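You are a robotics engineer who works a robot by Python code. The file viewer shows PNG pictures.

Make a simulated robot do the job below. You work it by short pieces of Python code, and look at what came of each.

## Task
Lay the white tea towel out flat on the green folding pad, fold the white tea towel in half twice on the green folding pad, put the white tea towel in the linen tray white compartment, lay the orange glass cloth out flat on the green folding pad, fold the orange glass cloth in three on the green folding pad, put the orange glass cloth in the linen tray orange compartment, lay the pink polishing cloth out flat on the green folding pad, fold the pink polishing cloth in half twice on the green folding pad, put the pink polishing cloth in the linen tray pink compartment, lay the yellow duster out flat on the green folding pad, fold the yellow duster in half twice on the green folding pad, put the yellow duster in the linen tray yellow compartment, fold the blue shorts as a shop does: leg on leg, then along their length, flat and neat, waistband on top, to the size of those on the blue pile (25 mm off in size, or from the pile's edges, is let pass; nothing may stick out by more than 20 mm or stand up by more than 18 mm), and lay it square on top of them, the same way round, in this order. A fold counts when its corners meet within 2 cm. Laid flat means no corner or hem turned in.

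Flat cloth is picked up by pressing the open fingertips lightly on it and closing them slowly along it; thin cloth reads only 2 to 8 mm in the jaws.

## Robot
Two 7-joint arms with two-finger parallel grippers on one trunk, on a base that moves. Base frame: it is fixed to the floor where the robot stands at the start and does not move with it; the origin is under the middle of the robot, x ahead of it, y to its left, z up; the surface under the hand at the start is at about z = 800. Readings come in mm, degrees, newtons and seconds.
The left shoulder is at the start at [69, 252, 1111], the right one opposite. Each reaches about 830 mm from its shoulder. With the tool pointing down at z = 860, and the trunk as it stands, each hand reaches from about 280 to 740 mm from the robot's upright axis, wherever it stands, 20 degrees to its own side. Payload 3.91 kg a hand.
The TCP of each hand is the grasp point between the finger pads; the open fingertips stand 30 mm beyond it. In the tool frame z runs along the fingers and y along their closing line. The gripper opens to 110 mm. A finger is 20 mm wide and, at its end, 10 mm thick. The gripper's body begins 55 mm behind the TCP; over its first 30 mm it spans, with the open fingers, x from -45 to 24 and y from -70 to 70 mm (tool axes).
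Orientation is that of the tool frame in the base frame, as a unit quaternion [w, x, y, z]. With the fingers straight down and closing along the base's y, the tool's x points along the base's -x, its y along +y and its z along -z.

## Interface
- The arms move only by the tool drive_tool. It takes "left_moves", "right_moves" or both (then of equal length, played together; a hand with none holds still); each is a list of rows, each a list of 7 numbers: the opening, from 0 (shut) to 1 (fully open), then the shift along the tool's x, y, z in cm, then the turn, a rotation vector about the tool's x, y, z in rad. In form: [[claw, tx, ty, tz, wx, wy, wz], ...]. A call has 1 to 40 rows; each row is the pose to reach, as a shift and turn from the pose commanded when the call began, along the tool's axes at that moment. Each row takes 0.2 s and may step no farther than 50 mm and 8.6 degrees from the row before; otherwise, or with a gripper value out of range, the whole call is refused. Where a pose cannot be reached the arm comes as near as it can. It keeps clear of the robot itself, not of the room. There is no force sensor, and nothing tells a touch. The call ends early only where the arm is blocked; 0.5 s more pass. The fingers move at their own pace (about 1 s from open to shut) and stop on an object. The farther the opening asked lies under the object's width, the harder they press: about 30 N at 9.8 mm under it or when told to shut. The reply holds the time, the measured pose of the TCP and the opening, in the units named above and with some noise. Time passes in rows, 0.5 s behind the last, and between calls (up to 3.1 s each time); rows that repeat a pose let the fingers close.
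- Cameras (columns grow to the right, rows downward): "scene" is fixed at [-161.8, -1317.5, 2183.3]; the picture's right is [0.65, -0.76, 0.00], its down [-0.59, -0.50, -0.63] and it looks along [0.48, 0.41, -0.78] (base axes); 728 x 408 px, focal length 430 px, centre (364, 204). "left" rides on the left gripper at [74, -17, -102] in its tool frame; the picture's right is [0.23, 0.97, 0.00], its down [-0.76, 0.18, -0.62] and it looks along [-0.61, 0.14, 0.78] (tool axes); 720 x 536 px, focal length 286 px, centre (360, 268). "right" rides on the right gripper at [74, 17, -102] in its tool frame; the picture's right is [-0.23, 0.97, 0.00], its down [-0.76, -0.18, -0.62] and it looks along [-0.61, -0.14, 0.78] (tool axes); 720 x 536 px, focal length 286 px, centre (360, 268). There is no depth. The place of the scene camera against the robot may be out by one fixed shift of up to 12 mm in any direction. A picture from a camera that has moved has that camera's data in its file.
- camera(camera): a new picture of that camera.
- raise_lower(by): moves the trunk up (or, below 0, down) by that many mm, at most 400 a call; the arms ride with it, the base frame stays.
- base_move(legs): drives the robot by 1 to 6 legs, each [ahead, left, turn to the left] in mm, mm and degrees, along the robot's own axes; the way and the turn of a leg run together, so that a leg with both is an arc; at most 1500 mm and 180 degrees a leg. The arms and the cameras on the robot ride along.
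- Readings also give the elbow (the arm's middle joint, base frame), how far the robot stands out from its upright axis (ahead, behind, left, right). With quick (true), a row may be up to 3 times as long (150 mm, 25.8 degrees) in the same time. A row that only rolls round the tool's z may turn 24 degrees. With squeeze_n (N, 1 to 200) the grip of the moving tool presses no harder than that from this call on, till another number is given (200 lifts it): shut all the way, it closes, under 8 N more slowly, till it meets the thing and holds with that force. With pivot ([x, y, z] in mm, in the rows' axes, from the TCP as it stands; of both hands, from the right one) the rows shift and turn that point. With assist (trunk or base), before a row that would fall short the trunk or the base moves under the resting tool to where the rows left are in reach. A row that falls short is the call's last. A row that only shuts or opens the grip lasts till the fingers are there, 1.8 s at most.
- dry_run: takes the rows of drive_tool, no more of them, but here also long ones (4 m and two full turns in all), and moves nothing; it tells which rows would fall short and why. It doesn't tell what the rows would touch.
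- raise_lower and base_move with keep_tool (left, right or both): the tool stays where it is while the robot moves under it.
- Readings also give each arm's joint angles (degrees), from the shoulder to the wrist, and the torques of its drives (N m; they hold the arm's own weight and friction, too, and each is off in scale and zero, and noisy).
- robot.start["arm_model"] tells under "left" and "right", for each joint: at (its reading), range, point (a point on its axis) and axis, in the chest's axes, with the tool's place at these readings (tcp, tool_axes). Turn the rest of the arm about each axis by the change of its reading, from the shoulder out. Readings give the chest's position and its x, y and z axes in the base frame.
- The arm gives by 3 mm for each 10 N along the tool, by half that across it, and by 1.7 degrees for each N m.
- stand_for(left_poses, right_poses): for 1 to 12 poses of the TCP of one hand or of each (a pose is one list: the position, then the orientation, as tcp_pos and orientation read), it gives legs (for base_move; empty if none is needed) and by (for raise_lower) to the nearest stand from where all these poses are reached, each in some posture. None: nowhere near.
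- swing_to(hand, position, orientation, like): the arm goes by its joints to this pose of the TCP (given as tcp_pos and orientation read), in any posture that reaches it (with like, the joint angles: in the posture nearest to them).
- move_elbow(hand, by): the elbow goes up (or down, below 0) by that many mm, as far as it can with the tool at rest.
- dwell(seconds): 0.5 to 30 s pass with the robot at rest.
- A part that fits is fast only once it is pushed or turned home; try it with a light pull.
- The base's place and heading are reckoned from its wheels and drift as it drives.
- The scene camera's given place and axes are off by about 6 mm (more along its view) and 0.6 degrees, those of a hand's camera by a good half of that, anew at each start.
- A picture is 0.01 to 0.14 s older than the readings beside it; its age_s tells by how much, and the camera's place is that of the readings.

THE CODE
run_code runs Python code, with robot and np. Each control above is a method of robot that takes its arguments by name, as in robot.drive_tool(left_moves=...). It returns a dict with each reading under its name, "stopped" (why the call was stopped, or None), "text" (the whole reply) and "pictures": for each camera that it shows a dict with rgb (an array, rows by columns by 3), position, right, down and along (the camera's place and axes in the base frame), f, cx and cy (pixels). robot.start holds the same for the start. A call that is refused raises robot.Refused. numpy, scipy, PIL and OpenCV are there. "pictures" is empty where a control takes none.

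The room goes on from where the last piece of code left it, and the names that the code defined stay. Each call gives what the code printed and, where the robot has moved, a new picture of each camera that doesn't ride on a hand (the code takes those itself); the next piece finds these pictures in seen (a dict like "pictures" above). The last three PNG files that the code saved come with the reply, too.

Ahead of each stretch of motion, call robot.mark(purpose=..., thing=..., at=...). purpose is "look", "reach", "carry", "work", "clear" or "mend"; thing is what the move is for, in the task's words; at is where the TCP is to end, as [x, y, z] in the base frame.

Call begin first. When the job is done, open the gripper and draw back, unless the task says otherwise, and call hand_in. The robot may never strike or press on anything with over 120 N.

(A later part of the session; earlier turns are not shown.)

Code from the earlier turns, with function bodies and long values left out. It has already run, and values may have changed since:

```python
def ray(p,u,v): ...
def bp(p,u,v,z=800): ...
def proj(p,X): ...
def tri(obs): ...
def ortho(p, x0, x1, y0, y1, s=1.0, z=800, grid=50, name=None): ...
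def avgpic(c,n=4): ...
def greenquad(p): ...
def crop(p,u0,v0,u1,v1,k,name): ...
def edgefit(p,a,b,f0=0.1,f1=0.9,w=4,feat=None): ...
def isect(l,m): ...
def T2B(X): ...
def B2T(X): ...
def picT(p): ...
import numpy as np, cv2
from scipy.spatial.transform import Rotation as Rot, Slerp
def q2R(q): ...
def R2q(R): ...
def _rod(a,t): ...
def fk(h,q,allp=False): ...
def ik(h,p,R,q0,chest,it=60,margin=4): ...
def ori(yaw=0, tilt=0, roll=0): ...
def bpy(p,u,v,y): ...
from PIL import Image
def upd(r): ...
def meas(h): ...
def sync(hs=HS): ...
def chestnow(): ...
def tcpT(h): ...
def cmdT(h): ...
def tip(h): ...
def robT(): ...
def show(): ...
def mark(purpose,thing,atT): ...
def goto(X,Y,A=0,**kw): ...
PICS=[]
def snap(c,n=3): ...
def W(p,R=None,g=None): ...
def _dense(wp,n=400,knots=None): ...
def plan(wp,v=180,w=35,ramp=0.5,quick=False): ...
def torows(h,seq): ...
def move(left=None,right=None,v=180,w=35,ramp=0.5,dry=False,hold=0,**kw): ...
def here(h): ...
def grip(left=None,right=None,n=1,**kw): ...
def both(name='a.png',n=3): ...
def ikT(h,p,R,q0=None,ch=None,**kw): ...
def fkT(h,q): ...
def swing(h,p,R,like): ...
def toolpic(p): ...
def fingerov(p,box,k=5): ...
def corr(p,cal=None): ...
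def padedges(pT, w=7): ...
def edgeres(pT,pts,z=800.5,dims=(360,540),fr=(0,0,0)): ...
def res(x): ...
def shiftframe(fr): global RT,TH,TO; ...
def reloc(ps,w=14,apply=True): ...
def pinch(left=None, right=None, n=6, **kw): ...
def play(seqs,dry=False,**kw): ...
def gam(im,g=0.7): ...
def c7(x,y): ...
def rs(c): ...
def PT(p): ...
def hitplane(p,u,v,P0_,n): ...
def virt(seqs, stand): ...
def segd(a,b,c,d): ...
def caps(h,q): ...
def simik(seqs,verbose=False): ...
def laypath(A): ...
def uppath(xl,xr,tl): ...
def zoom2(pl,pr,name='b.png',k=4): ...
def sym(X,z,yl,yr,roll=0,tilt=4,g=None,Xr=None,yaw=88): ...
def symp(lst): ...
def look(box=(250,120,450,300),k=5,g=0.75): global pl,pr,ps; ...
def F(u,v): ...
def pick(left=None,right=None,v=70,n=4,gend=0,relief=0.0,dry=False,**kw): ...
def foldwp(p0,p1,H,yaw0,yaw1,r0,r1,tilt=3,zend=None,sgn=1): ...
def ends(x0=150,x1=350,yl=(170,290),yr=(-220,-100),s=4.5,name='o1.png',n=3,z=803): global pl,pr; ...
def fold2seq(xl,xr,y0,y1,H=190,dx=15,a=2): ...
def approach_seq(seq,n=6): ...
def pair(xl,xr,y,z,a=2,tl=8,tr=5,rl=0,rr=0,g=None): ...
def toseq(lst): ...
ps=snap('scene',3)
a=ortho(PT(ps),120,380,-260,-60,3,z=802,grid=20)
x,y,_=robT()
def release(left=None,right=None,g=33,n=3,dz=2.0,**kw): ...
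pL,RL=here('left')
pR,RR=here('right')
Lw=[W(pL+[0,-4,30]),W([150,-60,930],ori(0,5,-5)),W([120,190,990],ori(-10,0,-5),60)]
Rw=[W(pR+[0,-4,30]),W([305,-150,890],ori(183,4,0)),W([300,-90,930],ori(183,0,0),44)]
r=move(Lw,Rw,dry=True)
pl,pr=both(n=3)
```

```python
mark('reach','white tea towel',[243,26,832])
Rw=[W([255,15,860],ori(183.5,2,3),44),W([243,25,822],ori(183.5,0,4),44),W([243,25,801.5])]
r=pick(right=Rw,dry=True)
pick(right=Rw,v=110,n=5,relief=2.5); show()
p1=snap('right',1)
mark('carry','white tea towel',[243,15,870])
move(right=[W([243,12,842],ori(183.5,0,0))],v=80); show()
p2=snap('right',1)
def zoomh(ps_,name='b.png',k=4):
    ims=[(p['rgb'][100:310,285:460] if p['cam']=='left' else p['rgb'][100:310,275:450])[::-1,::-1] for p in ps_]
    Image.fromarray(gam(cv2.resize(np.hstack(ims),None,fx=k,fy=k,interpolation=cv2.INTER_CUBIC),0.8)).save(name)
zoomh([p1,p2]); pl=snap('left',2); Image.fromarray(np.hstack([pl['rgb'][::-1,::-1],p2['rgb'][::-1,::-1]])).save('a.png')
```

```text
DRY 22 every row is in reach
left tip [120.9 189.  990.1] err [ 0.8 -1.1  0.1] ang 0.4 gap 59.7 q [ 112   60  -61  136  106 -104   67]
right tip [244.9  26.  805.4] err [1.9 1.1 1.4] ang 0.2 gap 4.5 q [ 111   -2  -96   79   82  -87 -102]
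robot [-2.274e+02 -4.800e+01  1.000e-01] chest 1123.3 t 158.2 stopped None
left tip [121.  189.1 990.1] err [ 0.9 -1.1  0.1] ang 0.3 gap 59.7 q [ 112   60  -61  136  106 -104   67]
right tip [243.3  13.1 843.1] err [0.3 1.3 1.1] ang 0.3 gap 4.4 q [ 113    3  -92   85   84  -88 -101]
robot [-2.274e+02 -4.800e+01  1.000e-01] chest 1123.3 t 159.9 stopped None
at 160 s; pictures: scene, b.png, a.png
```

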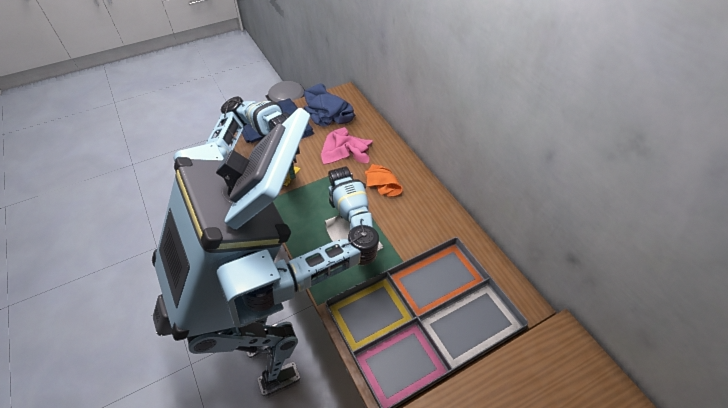

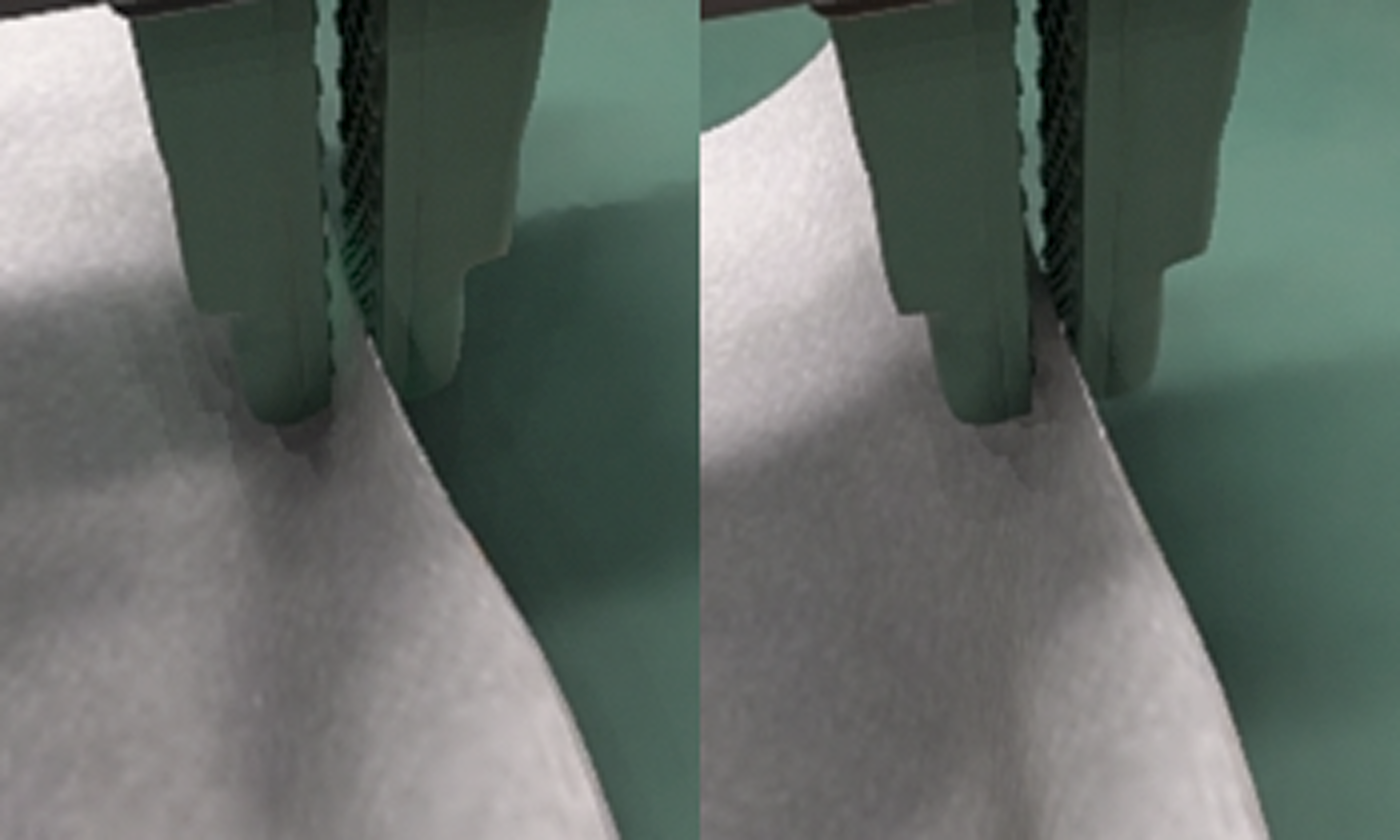

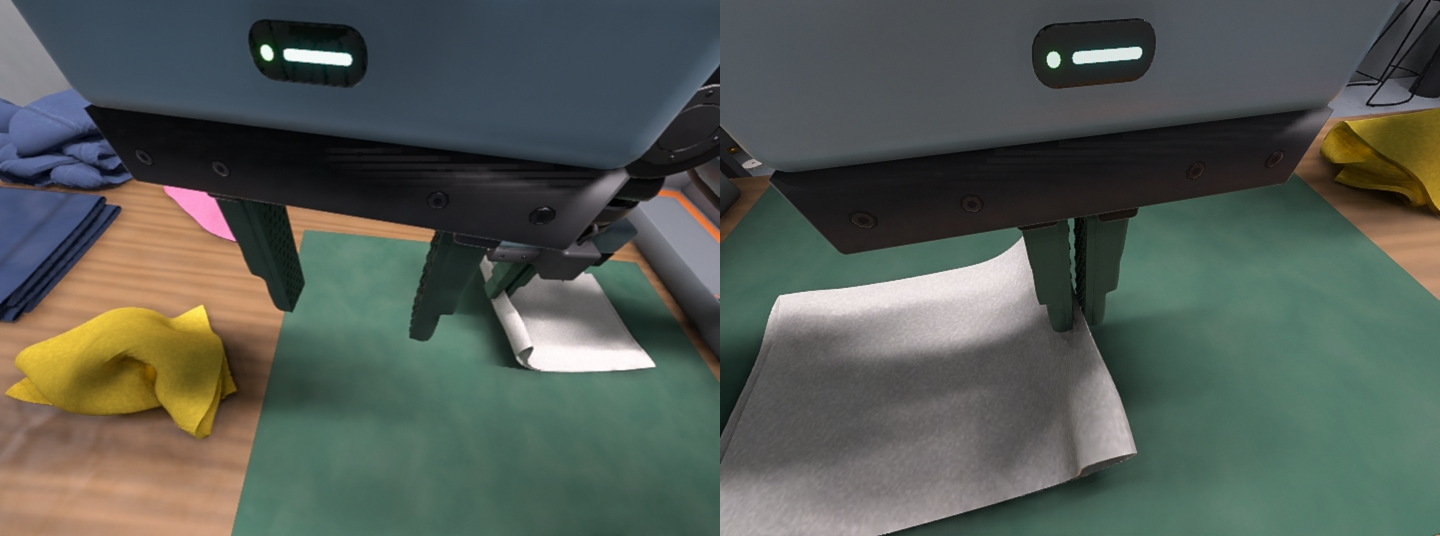

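```python
mark('carry','white tea towel',[305,-586,1100])
Rw=[W([243,-70,950],ori(183,0,0)),W([243,-170,1055],ori(165,0,0)),W([235,-290,1075],ori(90,0,0))]
r=move(right=Rw,dry=True)
if 'every row' in r['text']:
    move(right=Rw,v=160,w=40); x,y,_=robT(); goto(-160,y-296,0); show()
    pl,pr=both(n=2); ps=snap('scene',2); crop(ps,380,200,560,380,5,'b.png')
```

```text
DRY 22 every row is in reach
left tip [ 190.4 -115.7  989. ] err [0. 0. 0.] ang 0.0 gap 59.7 q [ 112   60  -61  136  106 -104   67]
right tip [ 305.4 -594.  1076. ] err [0. 0. 0.] ang 0.0 gap 4.3 q [ 142   49  -87  106  110 -105  -31]
robot [-157.9 -349.8   -0. ] chest 1122.3 t 167.7 stopped None
at 169 s; pictures: scene, a.png, b.png
```

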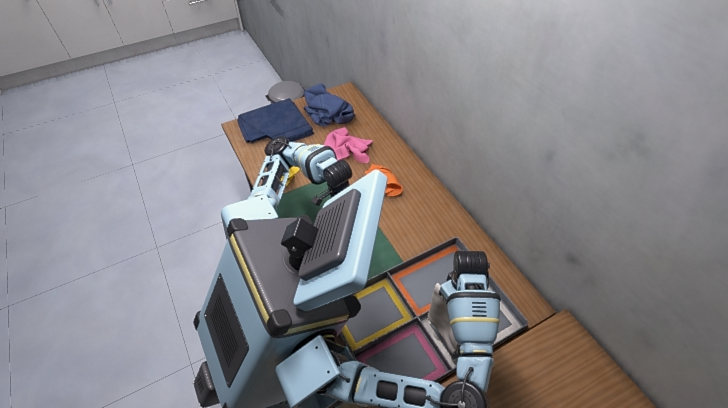

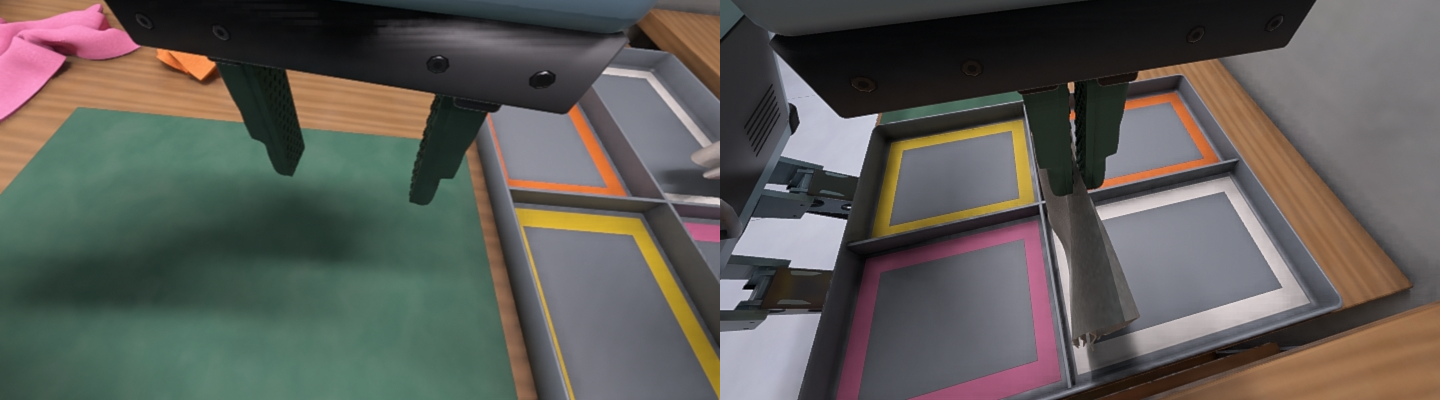

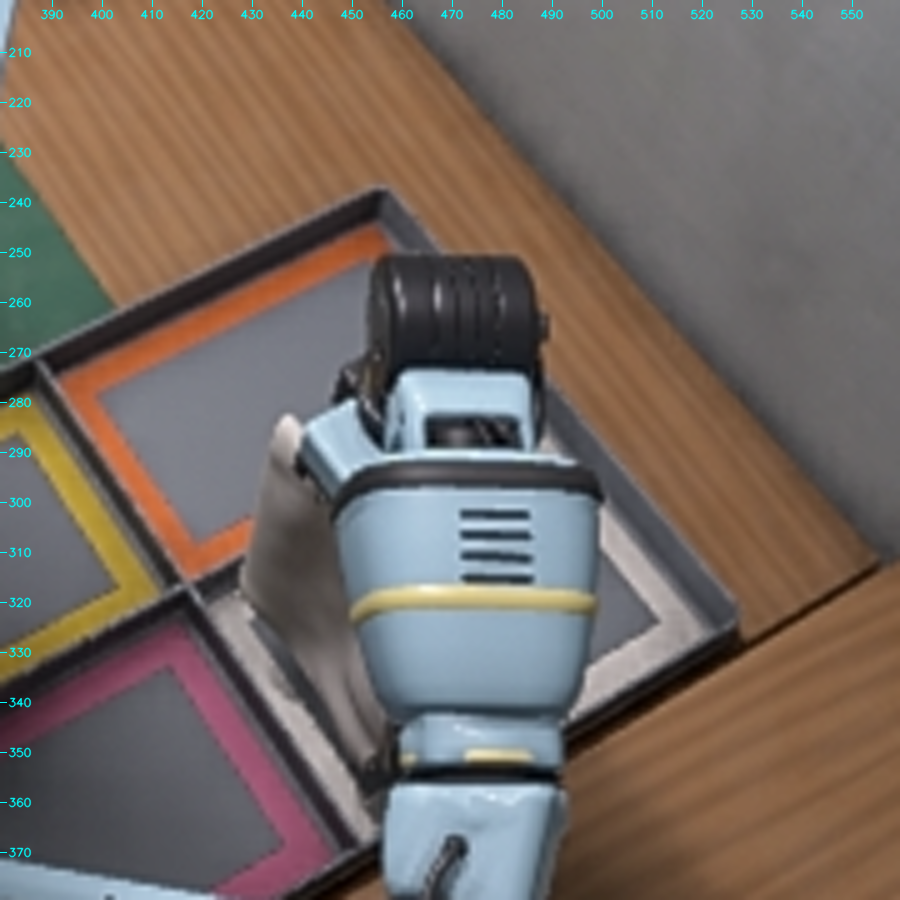

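```python
pl=snap('left',4);pr=snap('right',4); reloc([pl,pr],w=10)
ortho(PT(pr),230,620,-720,-440,2.6,z=803,grid=20,name='o1.png'); crop(pr,290,20,420,230,5,'b.png'); show()
```

```text
reloc [ 3.46 -6.98 -0.13] [[8, 23, 21, 0], [0, 0, 0, 2]] res 0.38
left tip [ 187.2 -108.3  989. ] err [0. 0. 0.] ang 0.0 gap 59.7 q [ 112   60  -61  136  106 -104   67]
right tip [ 303.3 -586.4 1076. ] err [0. 0. 0.] ang 0.0 gap 4.3 q [ 142   49  -87  106  110 -105  -31]
robot [-1.606e+02 -3.431e+02  1.000e-01] chest 1122.3 t 167.7 stopped None
at 169 s; pictures: o1.png, b.png
```

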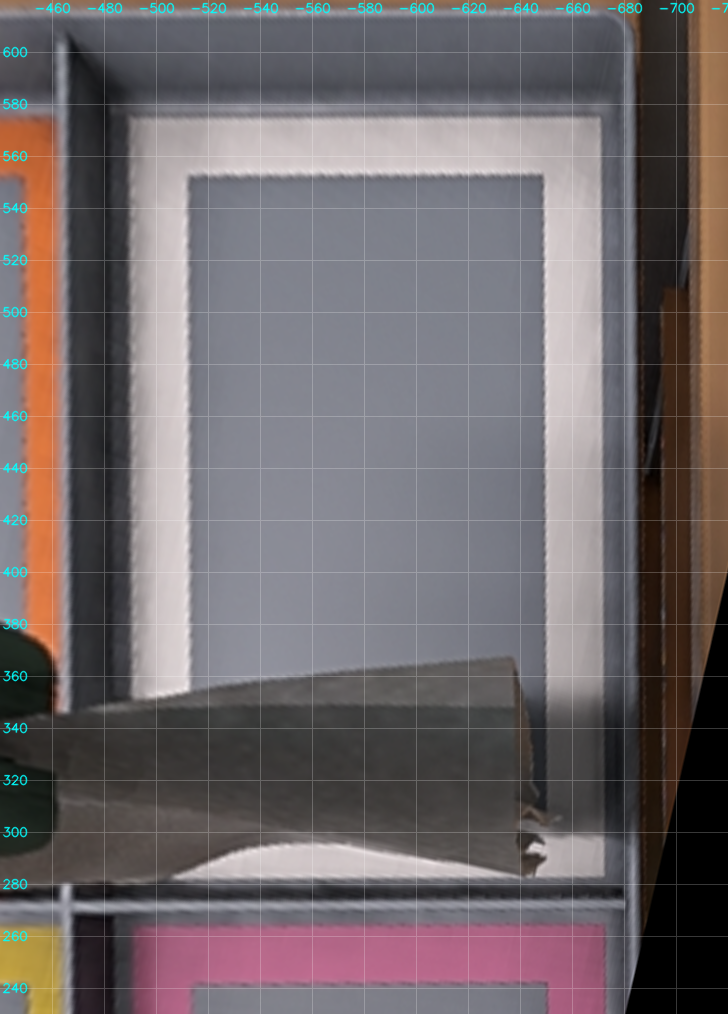

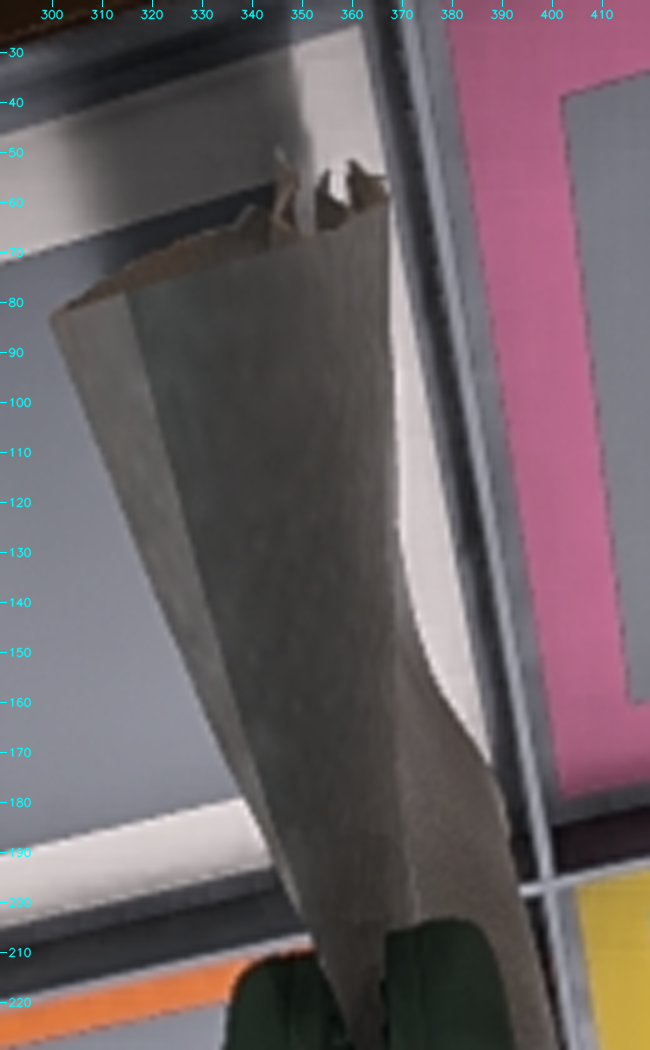

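```python
Rw=[W([301,-587,1025],ori(90,0,0)),W([335,-587,988]),W([400,-587,938]),W([475,-587,862],ori(90,0,-4)),W([512,-587,819],ori(90,0,-6))]
r=move(right=Rw,dry=True)
if 'every row' in r['text']:
    mark('carry','white tea towel',[509,-587,849])
    move(right=Rw,v=130); show()
    pr=snap('right',2); Image.fromarray(pr['rgb'][::-1,::-1]).save('a.png')
```

```text
DRY 13 every row is in reach
left tip [ 186.3 -109.6  989.9] err [-0.9 -1.2  0.9] ang 0.2 gap 59.7 q [ 112   60  -61  136  106 -104   67]
right tip [ 510.3 -587.7  818.6] err [-1.6 -0.7 -0.4] ang 0.1 gap 4.6 q [115  28 -97  60  88 -76 -57]
robot [-1.604e+02 -3.434e+02  1.000e-01] chest 1121.6 t 172.2 stopped None
at 172 s; pictures: scene, a.png
```

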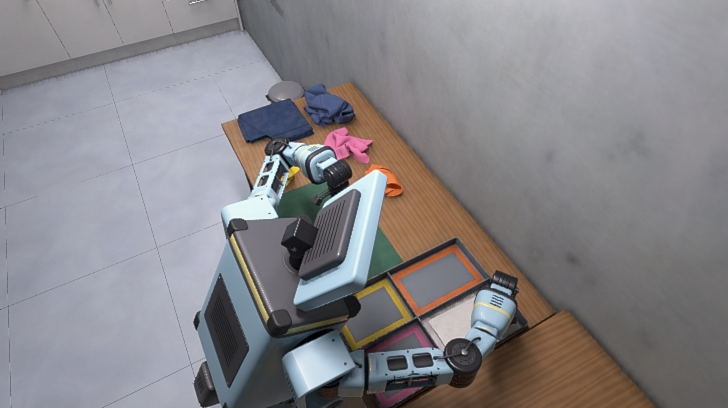

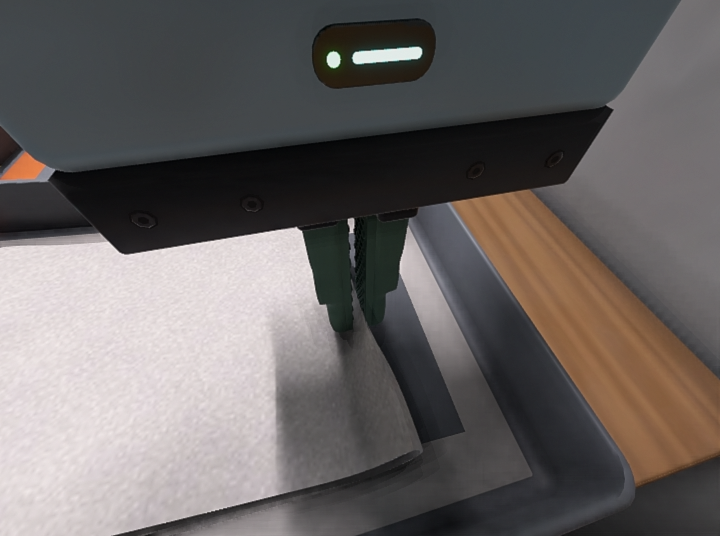

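```python
mark('clear','white tea towel',[400,-590,990])
release(right=(14,0),g=40,dz=-1)
pR,RR=here('right')
move(right=[W(pR+[2,0,45],ori(90,0,0)),W([420,-600,965],ori(80,0,0),60)],v=160); show()
pr=snap('right',3); Image.fromarray(pr['rgb'][::-1,::-1]).save('a.png'); ortho(PT(pr),260,600,-700,-460,3,z=809,grid=20,name='o1.png');
```

```text
left tip [ 186.2 -109.5  989.8] err [-1.  -1.1  0.8] ang 0.2 gap 59.7 q [ 112   60  -61  136  107 -104   67]
right tip [ 419.7 -601.5  966.3] err [-0.4 -1.5  1.3] ang 0.3 gap 59.6 q [129  41 -92  84  97 -95 -37]
robot [-1.604e+02 -3.434e+02  1.000e-01] chest 1121.2 t 175.6 stopped None
at 176 s; pictures: scene, a.png, o1.png
```

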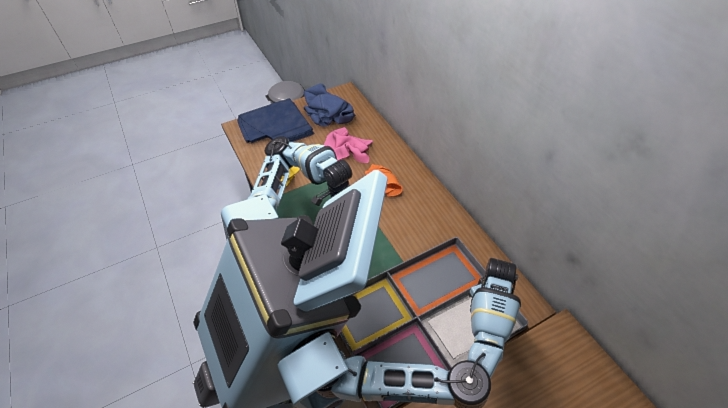

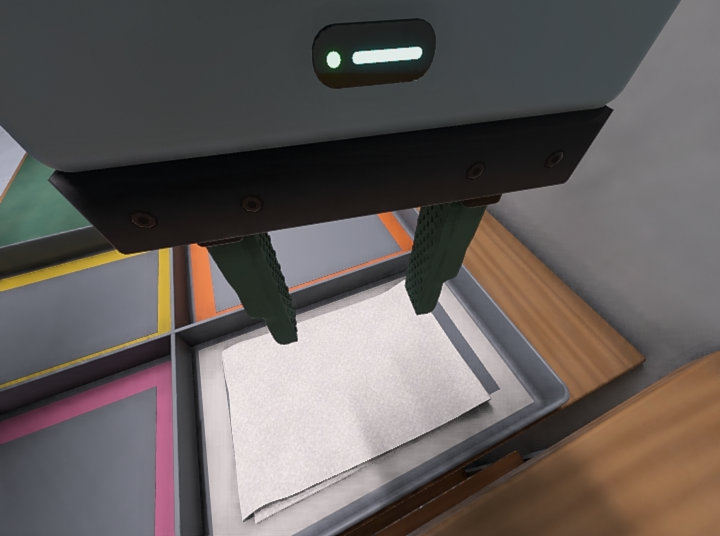

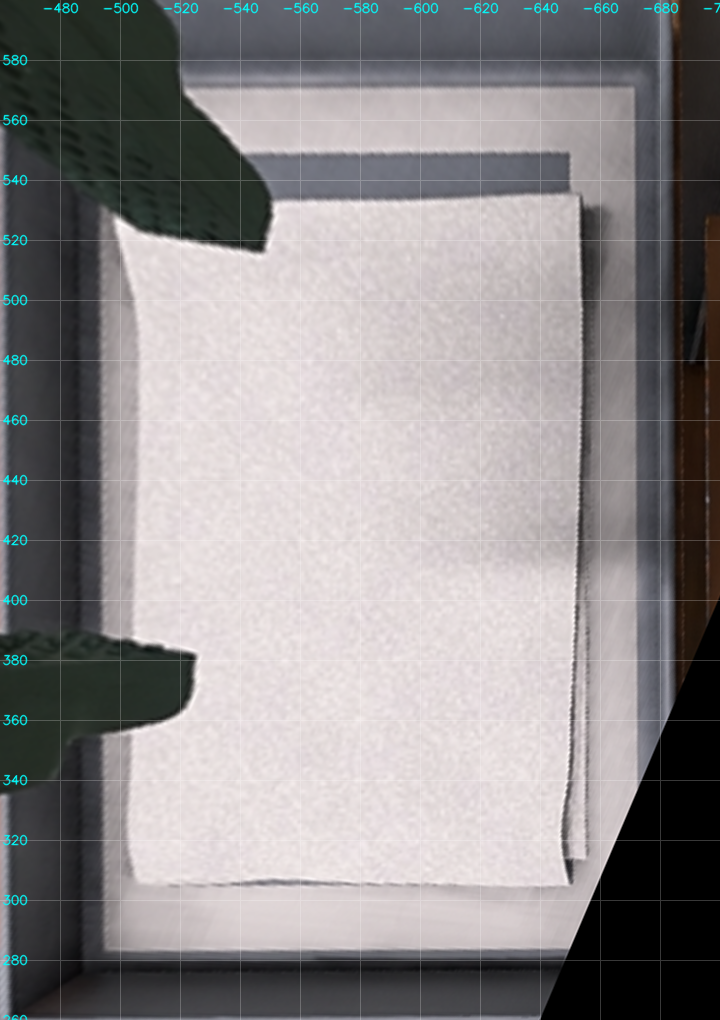

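```python
mark('reach','orange glass cloth',[430,30,960])
goto(-170,120,0)
Lw=[W([430,215,930],ori(-35,0,0),70)]
Rw=[W([425,20,930],ori(40,0,0),70)]
r=move(Lw,Rw,dry=True); print(simik(plan({'left':Lw,'right':Rw})))
p0=snap('left',3); p0r=snap('right',3); reloc([p0,p0r])
move(Lw,Rw,v=200); show()
pl,pr=both(n=3)
Image.fromarray(np.hstack([ortho(PT(pl),390,610,-10,250,2.8,z=815,grid=20),ortho(PT(pr),390,610,-10,250,2.8,z=815,grid=20)])).save('o1.png')
```

```text
DRY 11 every row is in reach
(np.float64(0.27890979699458335), np.float64(46.10190035282341))
reloc [ 1.3   5.86 -0.19] [[17, 22, 0, 0], [9, 9, 0, 0]] res 1.06
left tip [428.8 217.4 929.9] err [-1.3  2.3 -0.1] ang 0.3 gap 69.6 q [116  16 -78  70  83 -99  18]
right tip [425.4  20.5 931.6] err [0.3 0.6 1.6] ang 0.3 gap 69.6 q [124  20 -93  73  95 -91  14]
robot [-172.5  123.2    0.3] chest 1125.7 t 183.0 stopped None
at 183 s; pictures: scene, a.png, o1.png
```

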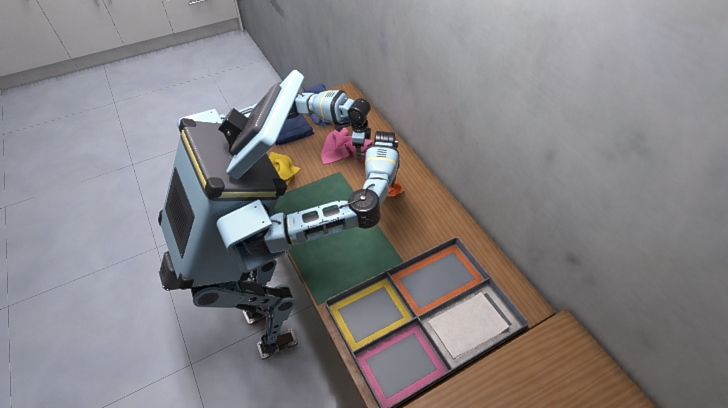

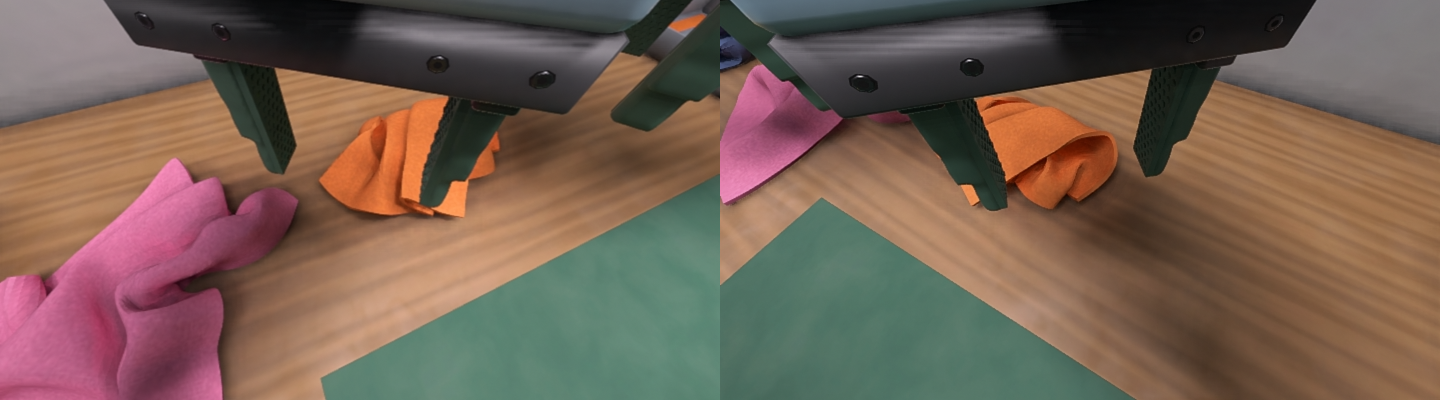

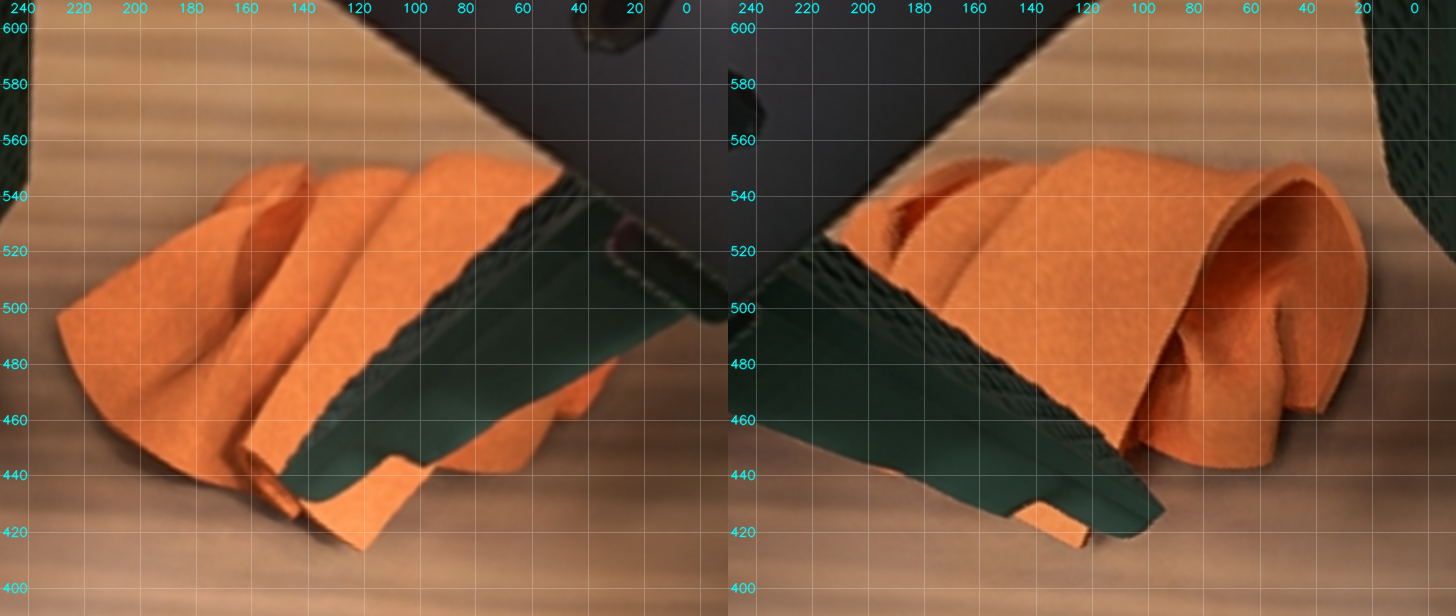

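```python
def PTo(p):
    if p['cam']=='scene': return PT(p)
    q=corr(p); Rt=Rot.from_euler('z',p['TH']).as_matrix(); q['position']=(q['position']-p['TO'])@Rt
    for k in['right','down','along']: q[k]=q[k]@Rt
    return q
def aim(q,X,half,size=480):
    # virtual camera looking straight at X, z up
    a=np.array(X,float)-q['position']; d=np.linalg.norm(a); a/=d
    r=np.cross(a,[0,0,1.]) if abs(a[2])<0.97 else np.array([0,-1.,0]); r=r-a*(r@a); r/=np.linalg.norm(r); dn=np.cross(a,r)
    v=dict(position=q['position'],right=r,down=dn,along=a,f=size/2*d/half,cx=size/2,cy=size/2)
    uu,vv=np.meshgrid(np.arange(size),np.arange(size)); D=a+r*((uu-v['cx'])/v['f'])[...,None]+dn*((vv-v['cy'])/v['f'])[...,None]
    uv=proj(q,q['position']+D*100).astype(np.float32); v['rgb']=cv2.remap(q['rgb'],uv[...,0],uv[...,1],cv2.INTER_CUBIC); return v
def colmask(im,hr):
    h=cv2.cvtColor(im,cv2.COLOR_RGB2HSV); return (h[...,0]>=hr[0])&(h[...,0]<=hr[1])&(h[...,1]>hr[2])&(h[...,2]>hr[3])
def bestviews(X,half,hr,k=6,since=0,name='v.png',size=480,sep=90):
    c=[]
    for i,p in enumerate(PICS):
        if p['cam']=='scene' or p['t']<since: continue
        q=PTo(p); d=np.array(X)-q['position']
        if d@q['along']<0.4*np.linalg.norm(d): continue
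        v=aim(q,X,half,96); m=colmask(v['rgb'],hr).mean(); c.append((m/np.linalg.norm(d)**.8,i))
    c.sort(reverse=True); sel=[]
    for s,i in c:
        if all(np.linalg.norm(PTo(PICS[i])['position']-PTo(PICS[j])['position'])>sep for j in sel): sel.append(i)
        if len(sel)==k: break
    V=[aim(PTo(PICS[i]),X,half,size) for i in sel]; ims=[]
    for n,(i,v) in enumerate(zip(sel,V)):
        im=v['rgb'].copy(); cv2.putText(im,f"{n}: {v['position'].round().astype(int)}",(5,15),0,.5,(255,255,255),1,cv2.LINE_AA); ims.append(im)
    while len(ims)%3: ims.append(ims[0]*0)
    Image.fromarray(np.vstack([np.hstack(ims[j:j+3]) for j in range(0,len(ims),3)])).save(name); return V
V=bestviews([485,120,815],130,(5,16,160,90))
```

```text
at 183 s; pictures: v.png
```

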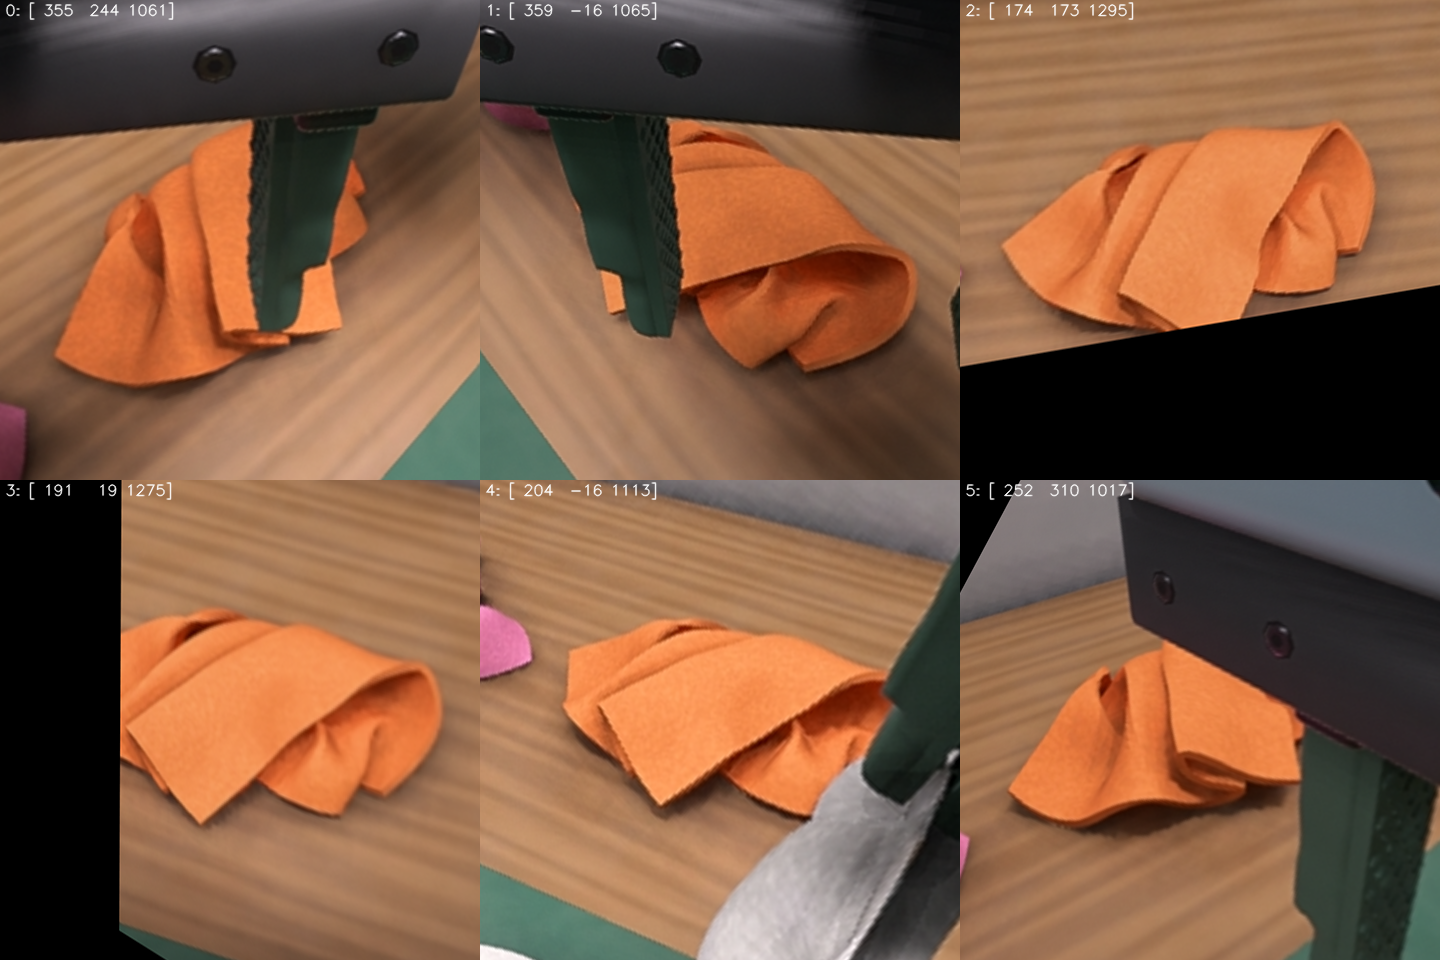

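```python
A,ra=tri([(V[0],341,328),(V[3],202,345),(V[4],181,325),(V[5],340,302)]); print(A.round(1),ra)
B,rb=tri([(V[0],55,356),(V[2],42,245),(V[5],49,310)]); print(B.round(1),rb)
print(tri([(V[0],222,330),(V[2],160,292),(V[3],128,243),(V[4],120,226),(V[5],217,275)]))
print(tri([(V[1],327,371),(V[2],400,251),(V[3],385,317)]))
print(tri([(V[1],273,368),(V[2],372,290),(V[3],342,335)]))
```

```text
[415.  118.5 816.2] [array([ 0.3, -7.3]), array([-4. ,  3.4]), array([-1.3,  4.3]), array([-4.2, -1.6])]
[498.4 227.2 813.8] [array([ 2.8, -5.3]), array([-1.7,  3.8]), array([-3.1, -0.1])]
(array([445.39812655, 168.30749472, 838.34512592]), [array([ 0.9, -8. ]), array([-2.1,  1.4]), array([-2.6,  6.8]), array([0.5, 0.6]), array([-4.8, -2.1])])
(array([463.0389606 ,  35.74571187, 815.96828983]), [array([2.2, 1.6]), array([ 1.5, -0.4]), array([-3.9, -0.7])])
(array([447.03757831,  54.68542918, 810.76584056]), [array([2. , 3.1]), array([ 1.2, -4.1]), array([-5.6,  1.6])])
at 183 s; pictures: none, as the robot has not moved
```

```python
mark('reach','orange glass cloth',[424,130,833])
Lw=[W([470,290,930],ori(-90,3,0),50),W([500,305,910],ori(-125,5,0),34),W([500,305,909.5])]
Rw=[W([420,100,890],ori(52,3,0),40),W([423,129,845],ori(58,3,0),34),W([423,129,803])]
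r=move(Lw,Rw,dry=True); print(simik(plan({'left':Lw,'right':Rw})))
move(Lw,Rw,v=120); show()
pl,pr=both(n=1); zoomh([pr])
```

```text
DRY 17 every row is in reach
(np.float64(0.26970776225449), np.float64(47.294355352114906))
left tip [499.2 305.9 909.3] err [-0.7  1.  -0.2] ang 0.3 gap 34.1 q [118  14 -81  42  88 -96 -98]
right tip [423.  130.1 806.7] err [-0.2  1.   3.7] ang 0.4 gap 33.9 q [114   5 -98  62  90 -77   0]
robot [-172.5  123.2    0.3] chest 1119.3 t 187.2 stopped None
at 187 s; pictures: scene, a.png, b.png
```

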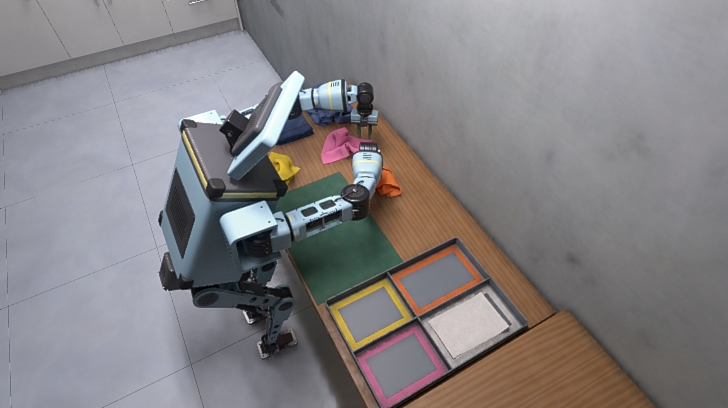

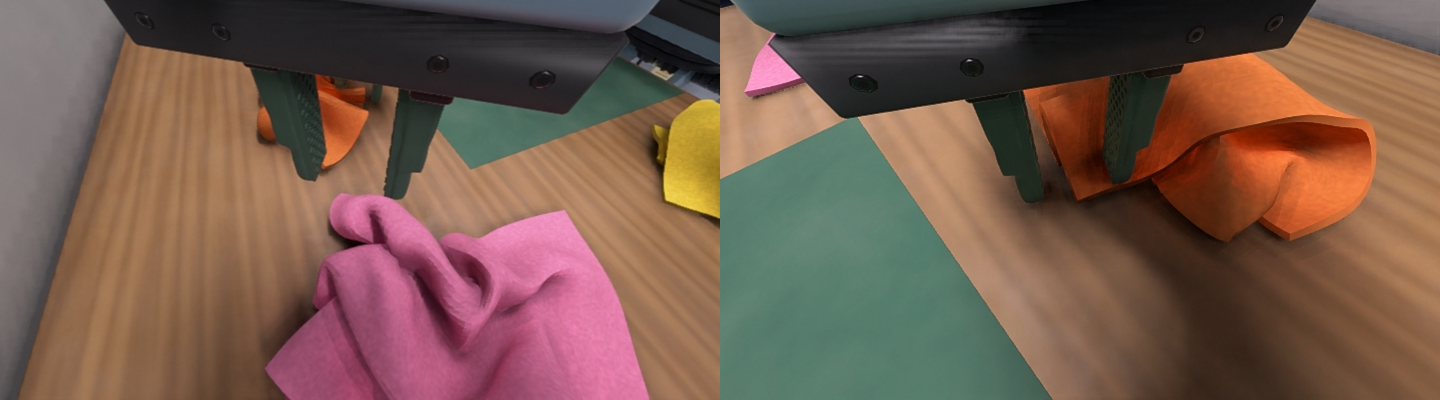

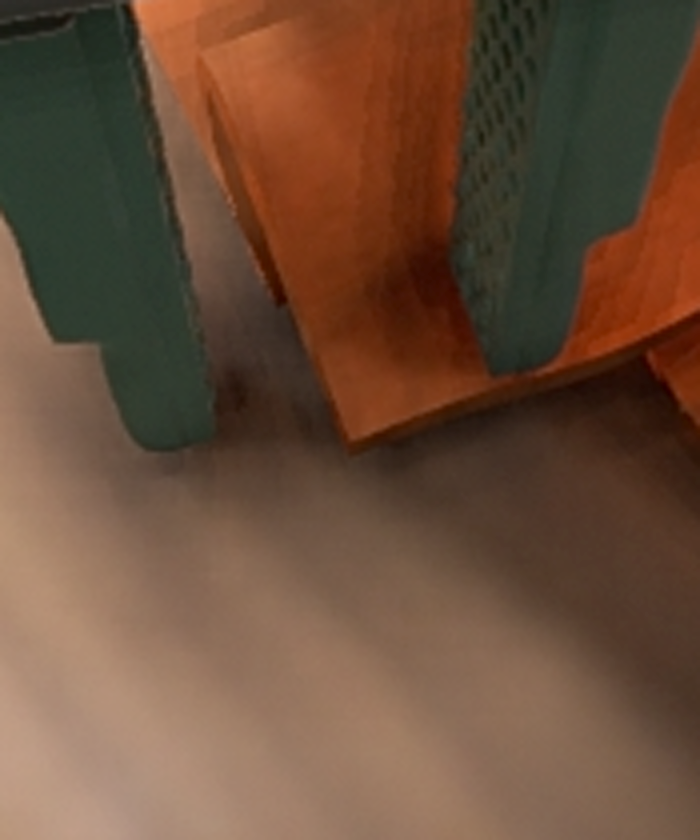

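```python
pick(right=[W([423,129,802],ori(58,3,-5))],relief=1); show()
p1=snap('right',1)
mark('work','orange glass cloth',[410,70,890])
move(right=[W([424,124,835],ori(58,3,0)),W([415,75,865],ori(60,15,0))],v=100); show()
pl,pr=both(n=2); zoomh([p1,pr])
```

```text
left tip [499.3 306.  909.2] err [-0.6  1.1 -0.3] ang 0.3 gap 34.1 q [118  14 -81  42  88 -96 -98]
right tip [422.4 128.9 803.2] err [-0.6 -0.   0.2] ang 0.3 gap 3.3 q [ 115    5 -100   66   86  -76    5]
robot [-172.5  123.2    0.3] chest 1119.3 t 194.9 stopped None
left tip [499.4 306.2 909.2] err [-0.4  1.3 -0.3] ang 0.3 gap 34.1 q [118  14 -81  42  88 -96 -98]
right tip [413.7  75.6 866.1] err [-1.3  0.7  1.1] ang 0.1 gap 3.0 q [118  24 -93  85  88 -71   2]
robot [-172.5  123.2    0.3] chest 1118.3 t 196.9 stopped None
at 197 s; pictures: scene, a.png, b.png
```

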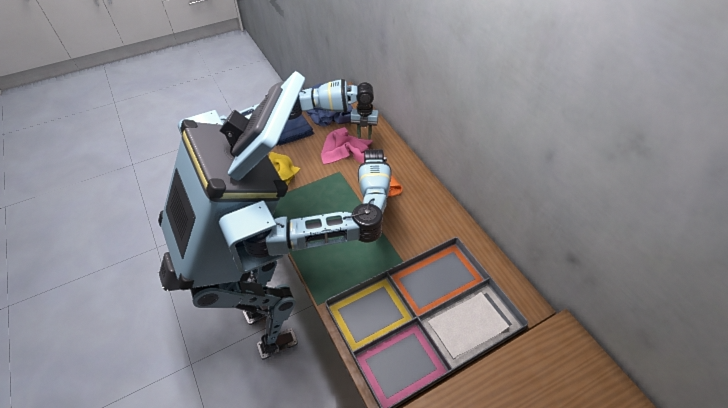

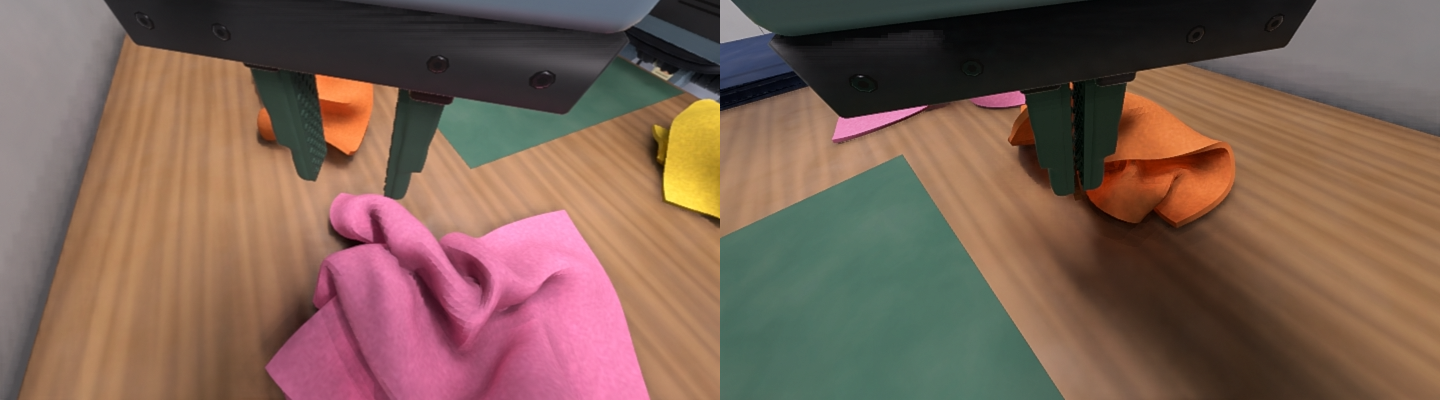

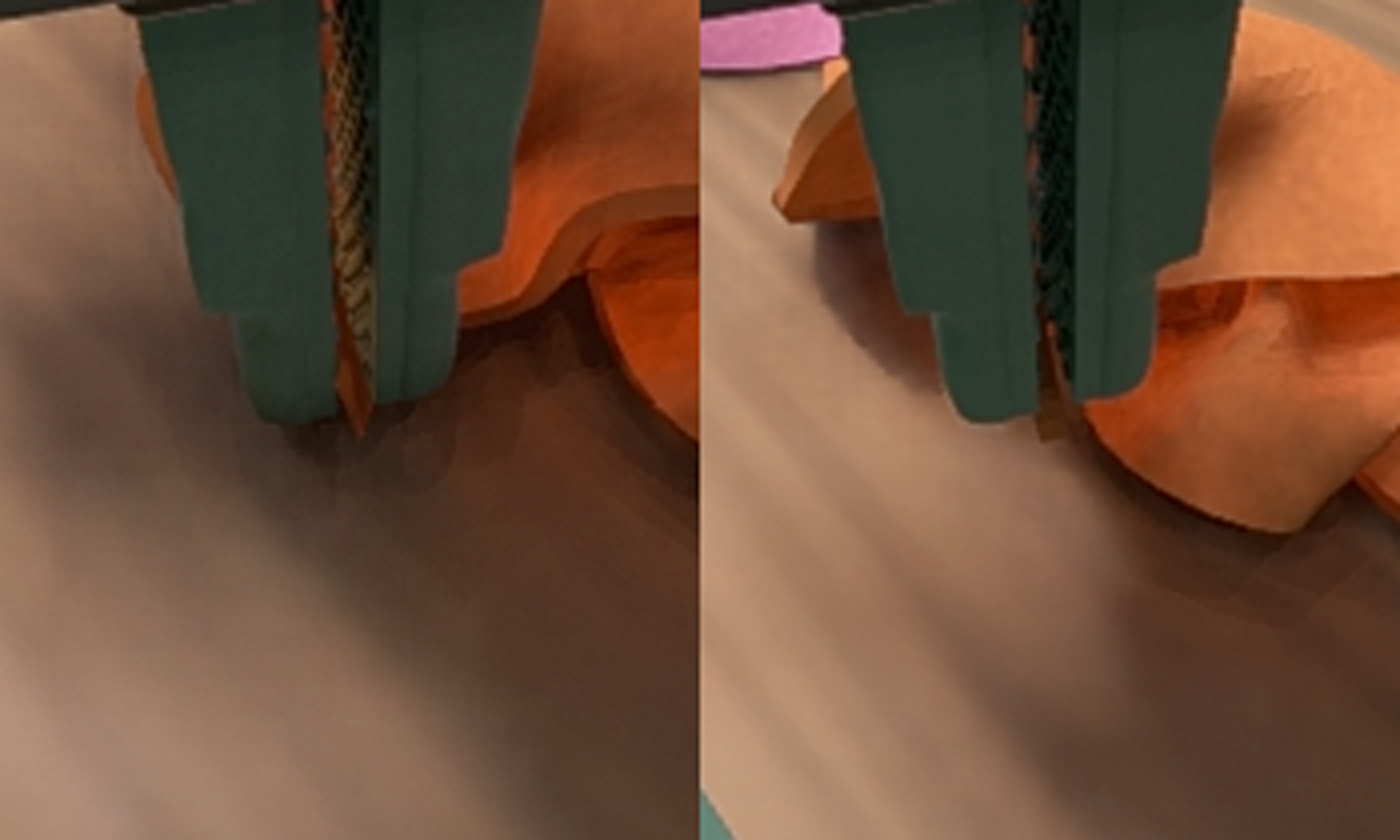

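```python
ps=snap('scene',2)
V=[aim(PT(p),[480,180,815],90,600) for p in(pl,pr)]
Image.fromarray(np.hstack([v['rgb'] for v in V])).save('v.png')
ortho(PT(pl),390,610,40,260,3.5,z=812,grid=20,name='o1.png');
```

```text
at 197 s; pictures: v.png, o1.png
```

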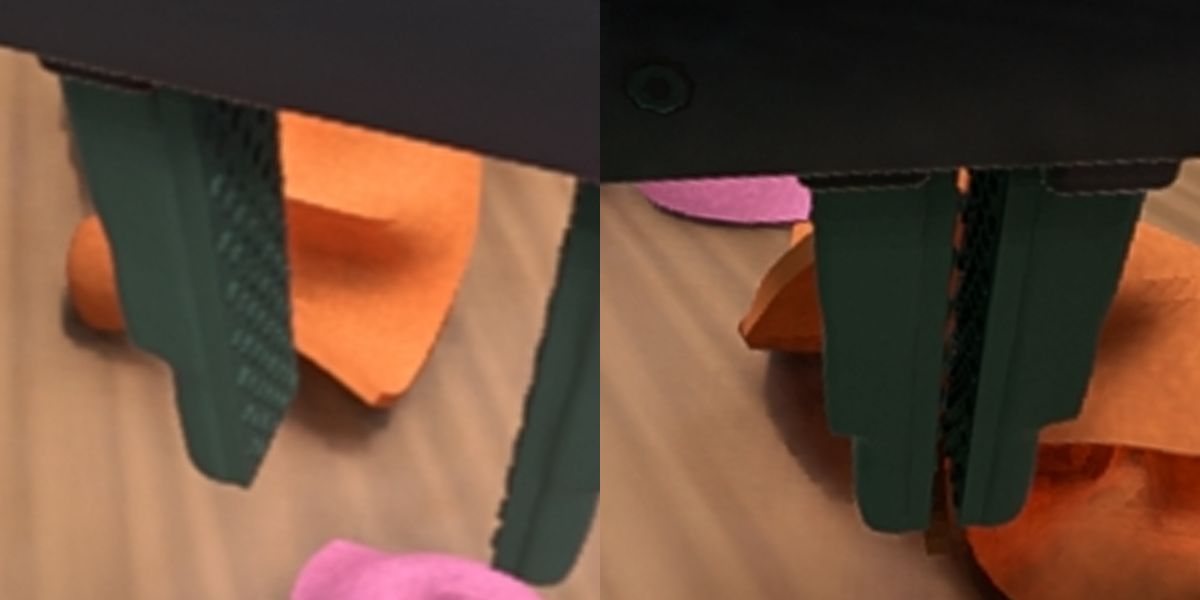

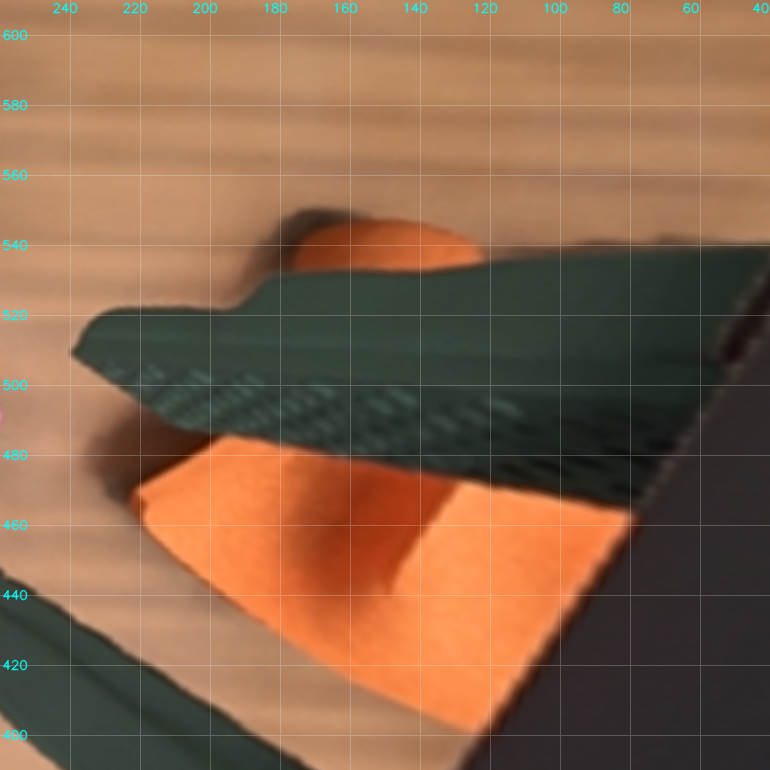

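```python
B,rb=tri([(V[0],378,402),(V[1],141,333)]); print(B.round(1),rb)
mark('reach','orange glass cloth',[470,218,890])
Lw=[W([470,222,860],ori(-125,12,0),34)]
r=move(Lw,dry=True); print(simik(plan({'left':Lw})))
move(Lw,v=120); show()
pl=snap('left',2); zoomh([pl]); Image.fromarray(pl['rgb'][::-1,::-1]).save('a.png'); ortho(PT(pl),400,540,130,270,5,z=B[2],grid=10,name='o1.png');
```

```text
[453.4 212.7 795.8] [array([35.9,  4.3]), array([33.3, -4.8])]
DRY 6 every row is in reach
(np.float64(0.27451501250024624), np.float64(112.01418212731124))
left tip [468.4 224.3 859.1] err [-1.5  2.3 -0.9] ang 0.3 gap 34.1 q [111  10 -78  46  89 -92 -90]
right tip [413.8  75.8 866.2] err [-1.2  0.8  1.2] ang 0.1 gap 3.0 q [118  24 -93  85  89 -71   2]
robot [-172.5  123.2    0.3] chest 1118.3 t 198.6 stopped None
at 199 s; pictures: scene, b.png, a.png, o1.png
```

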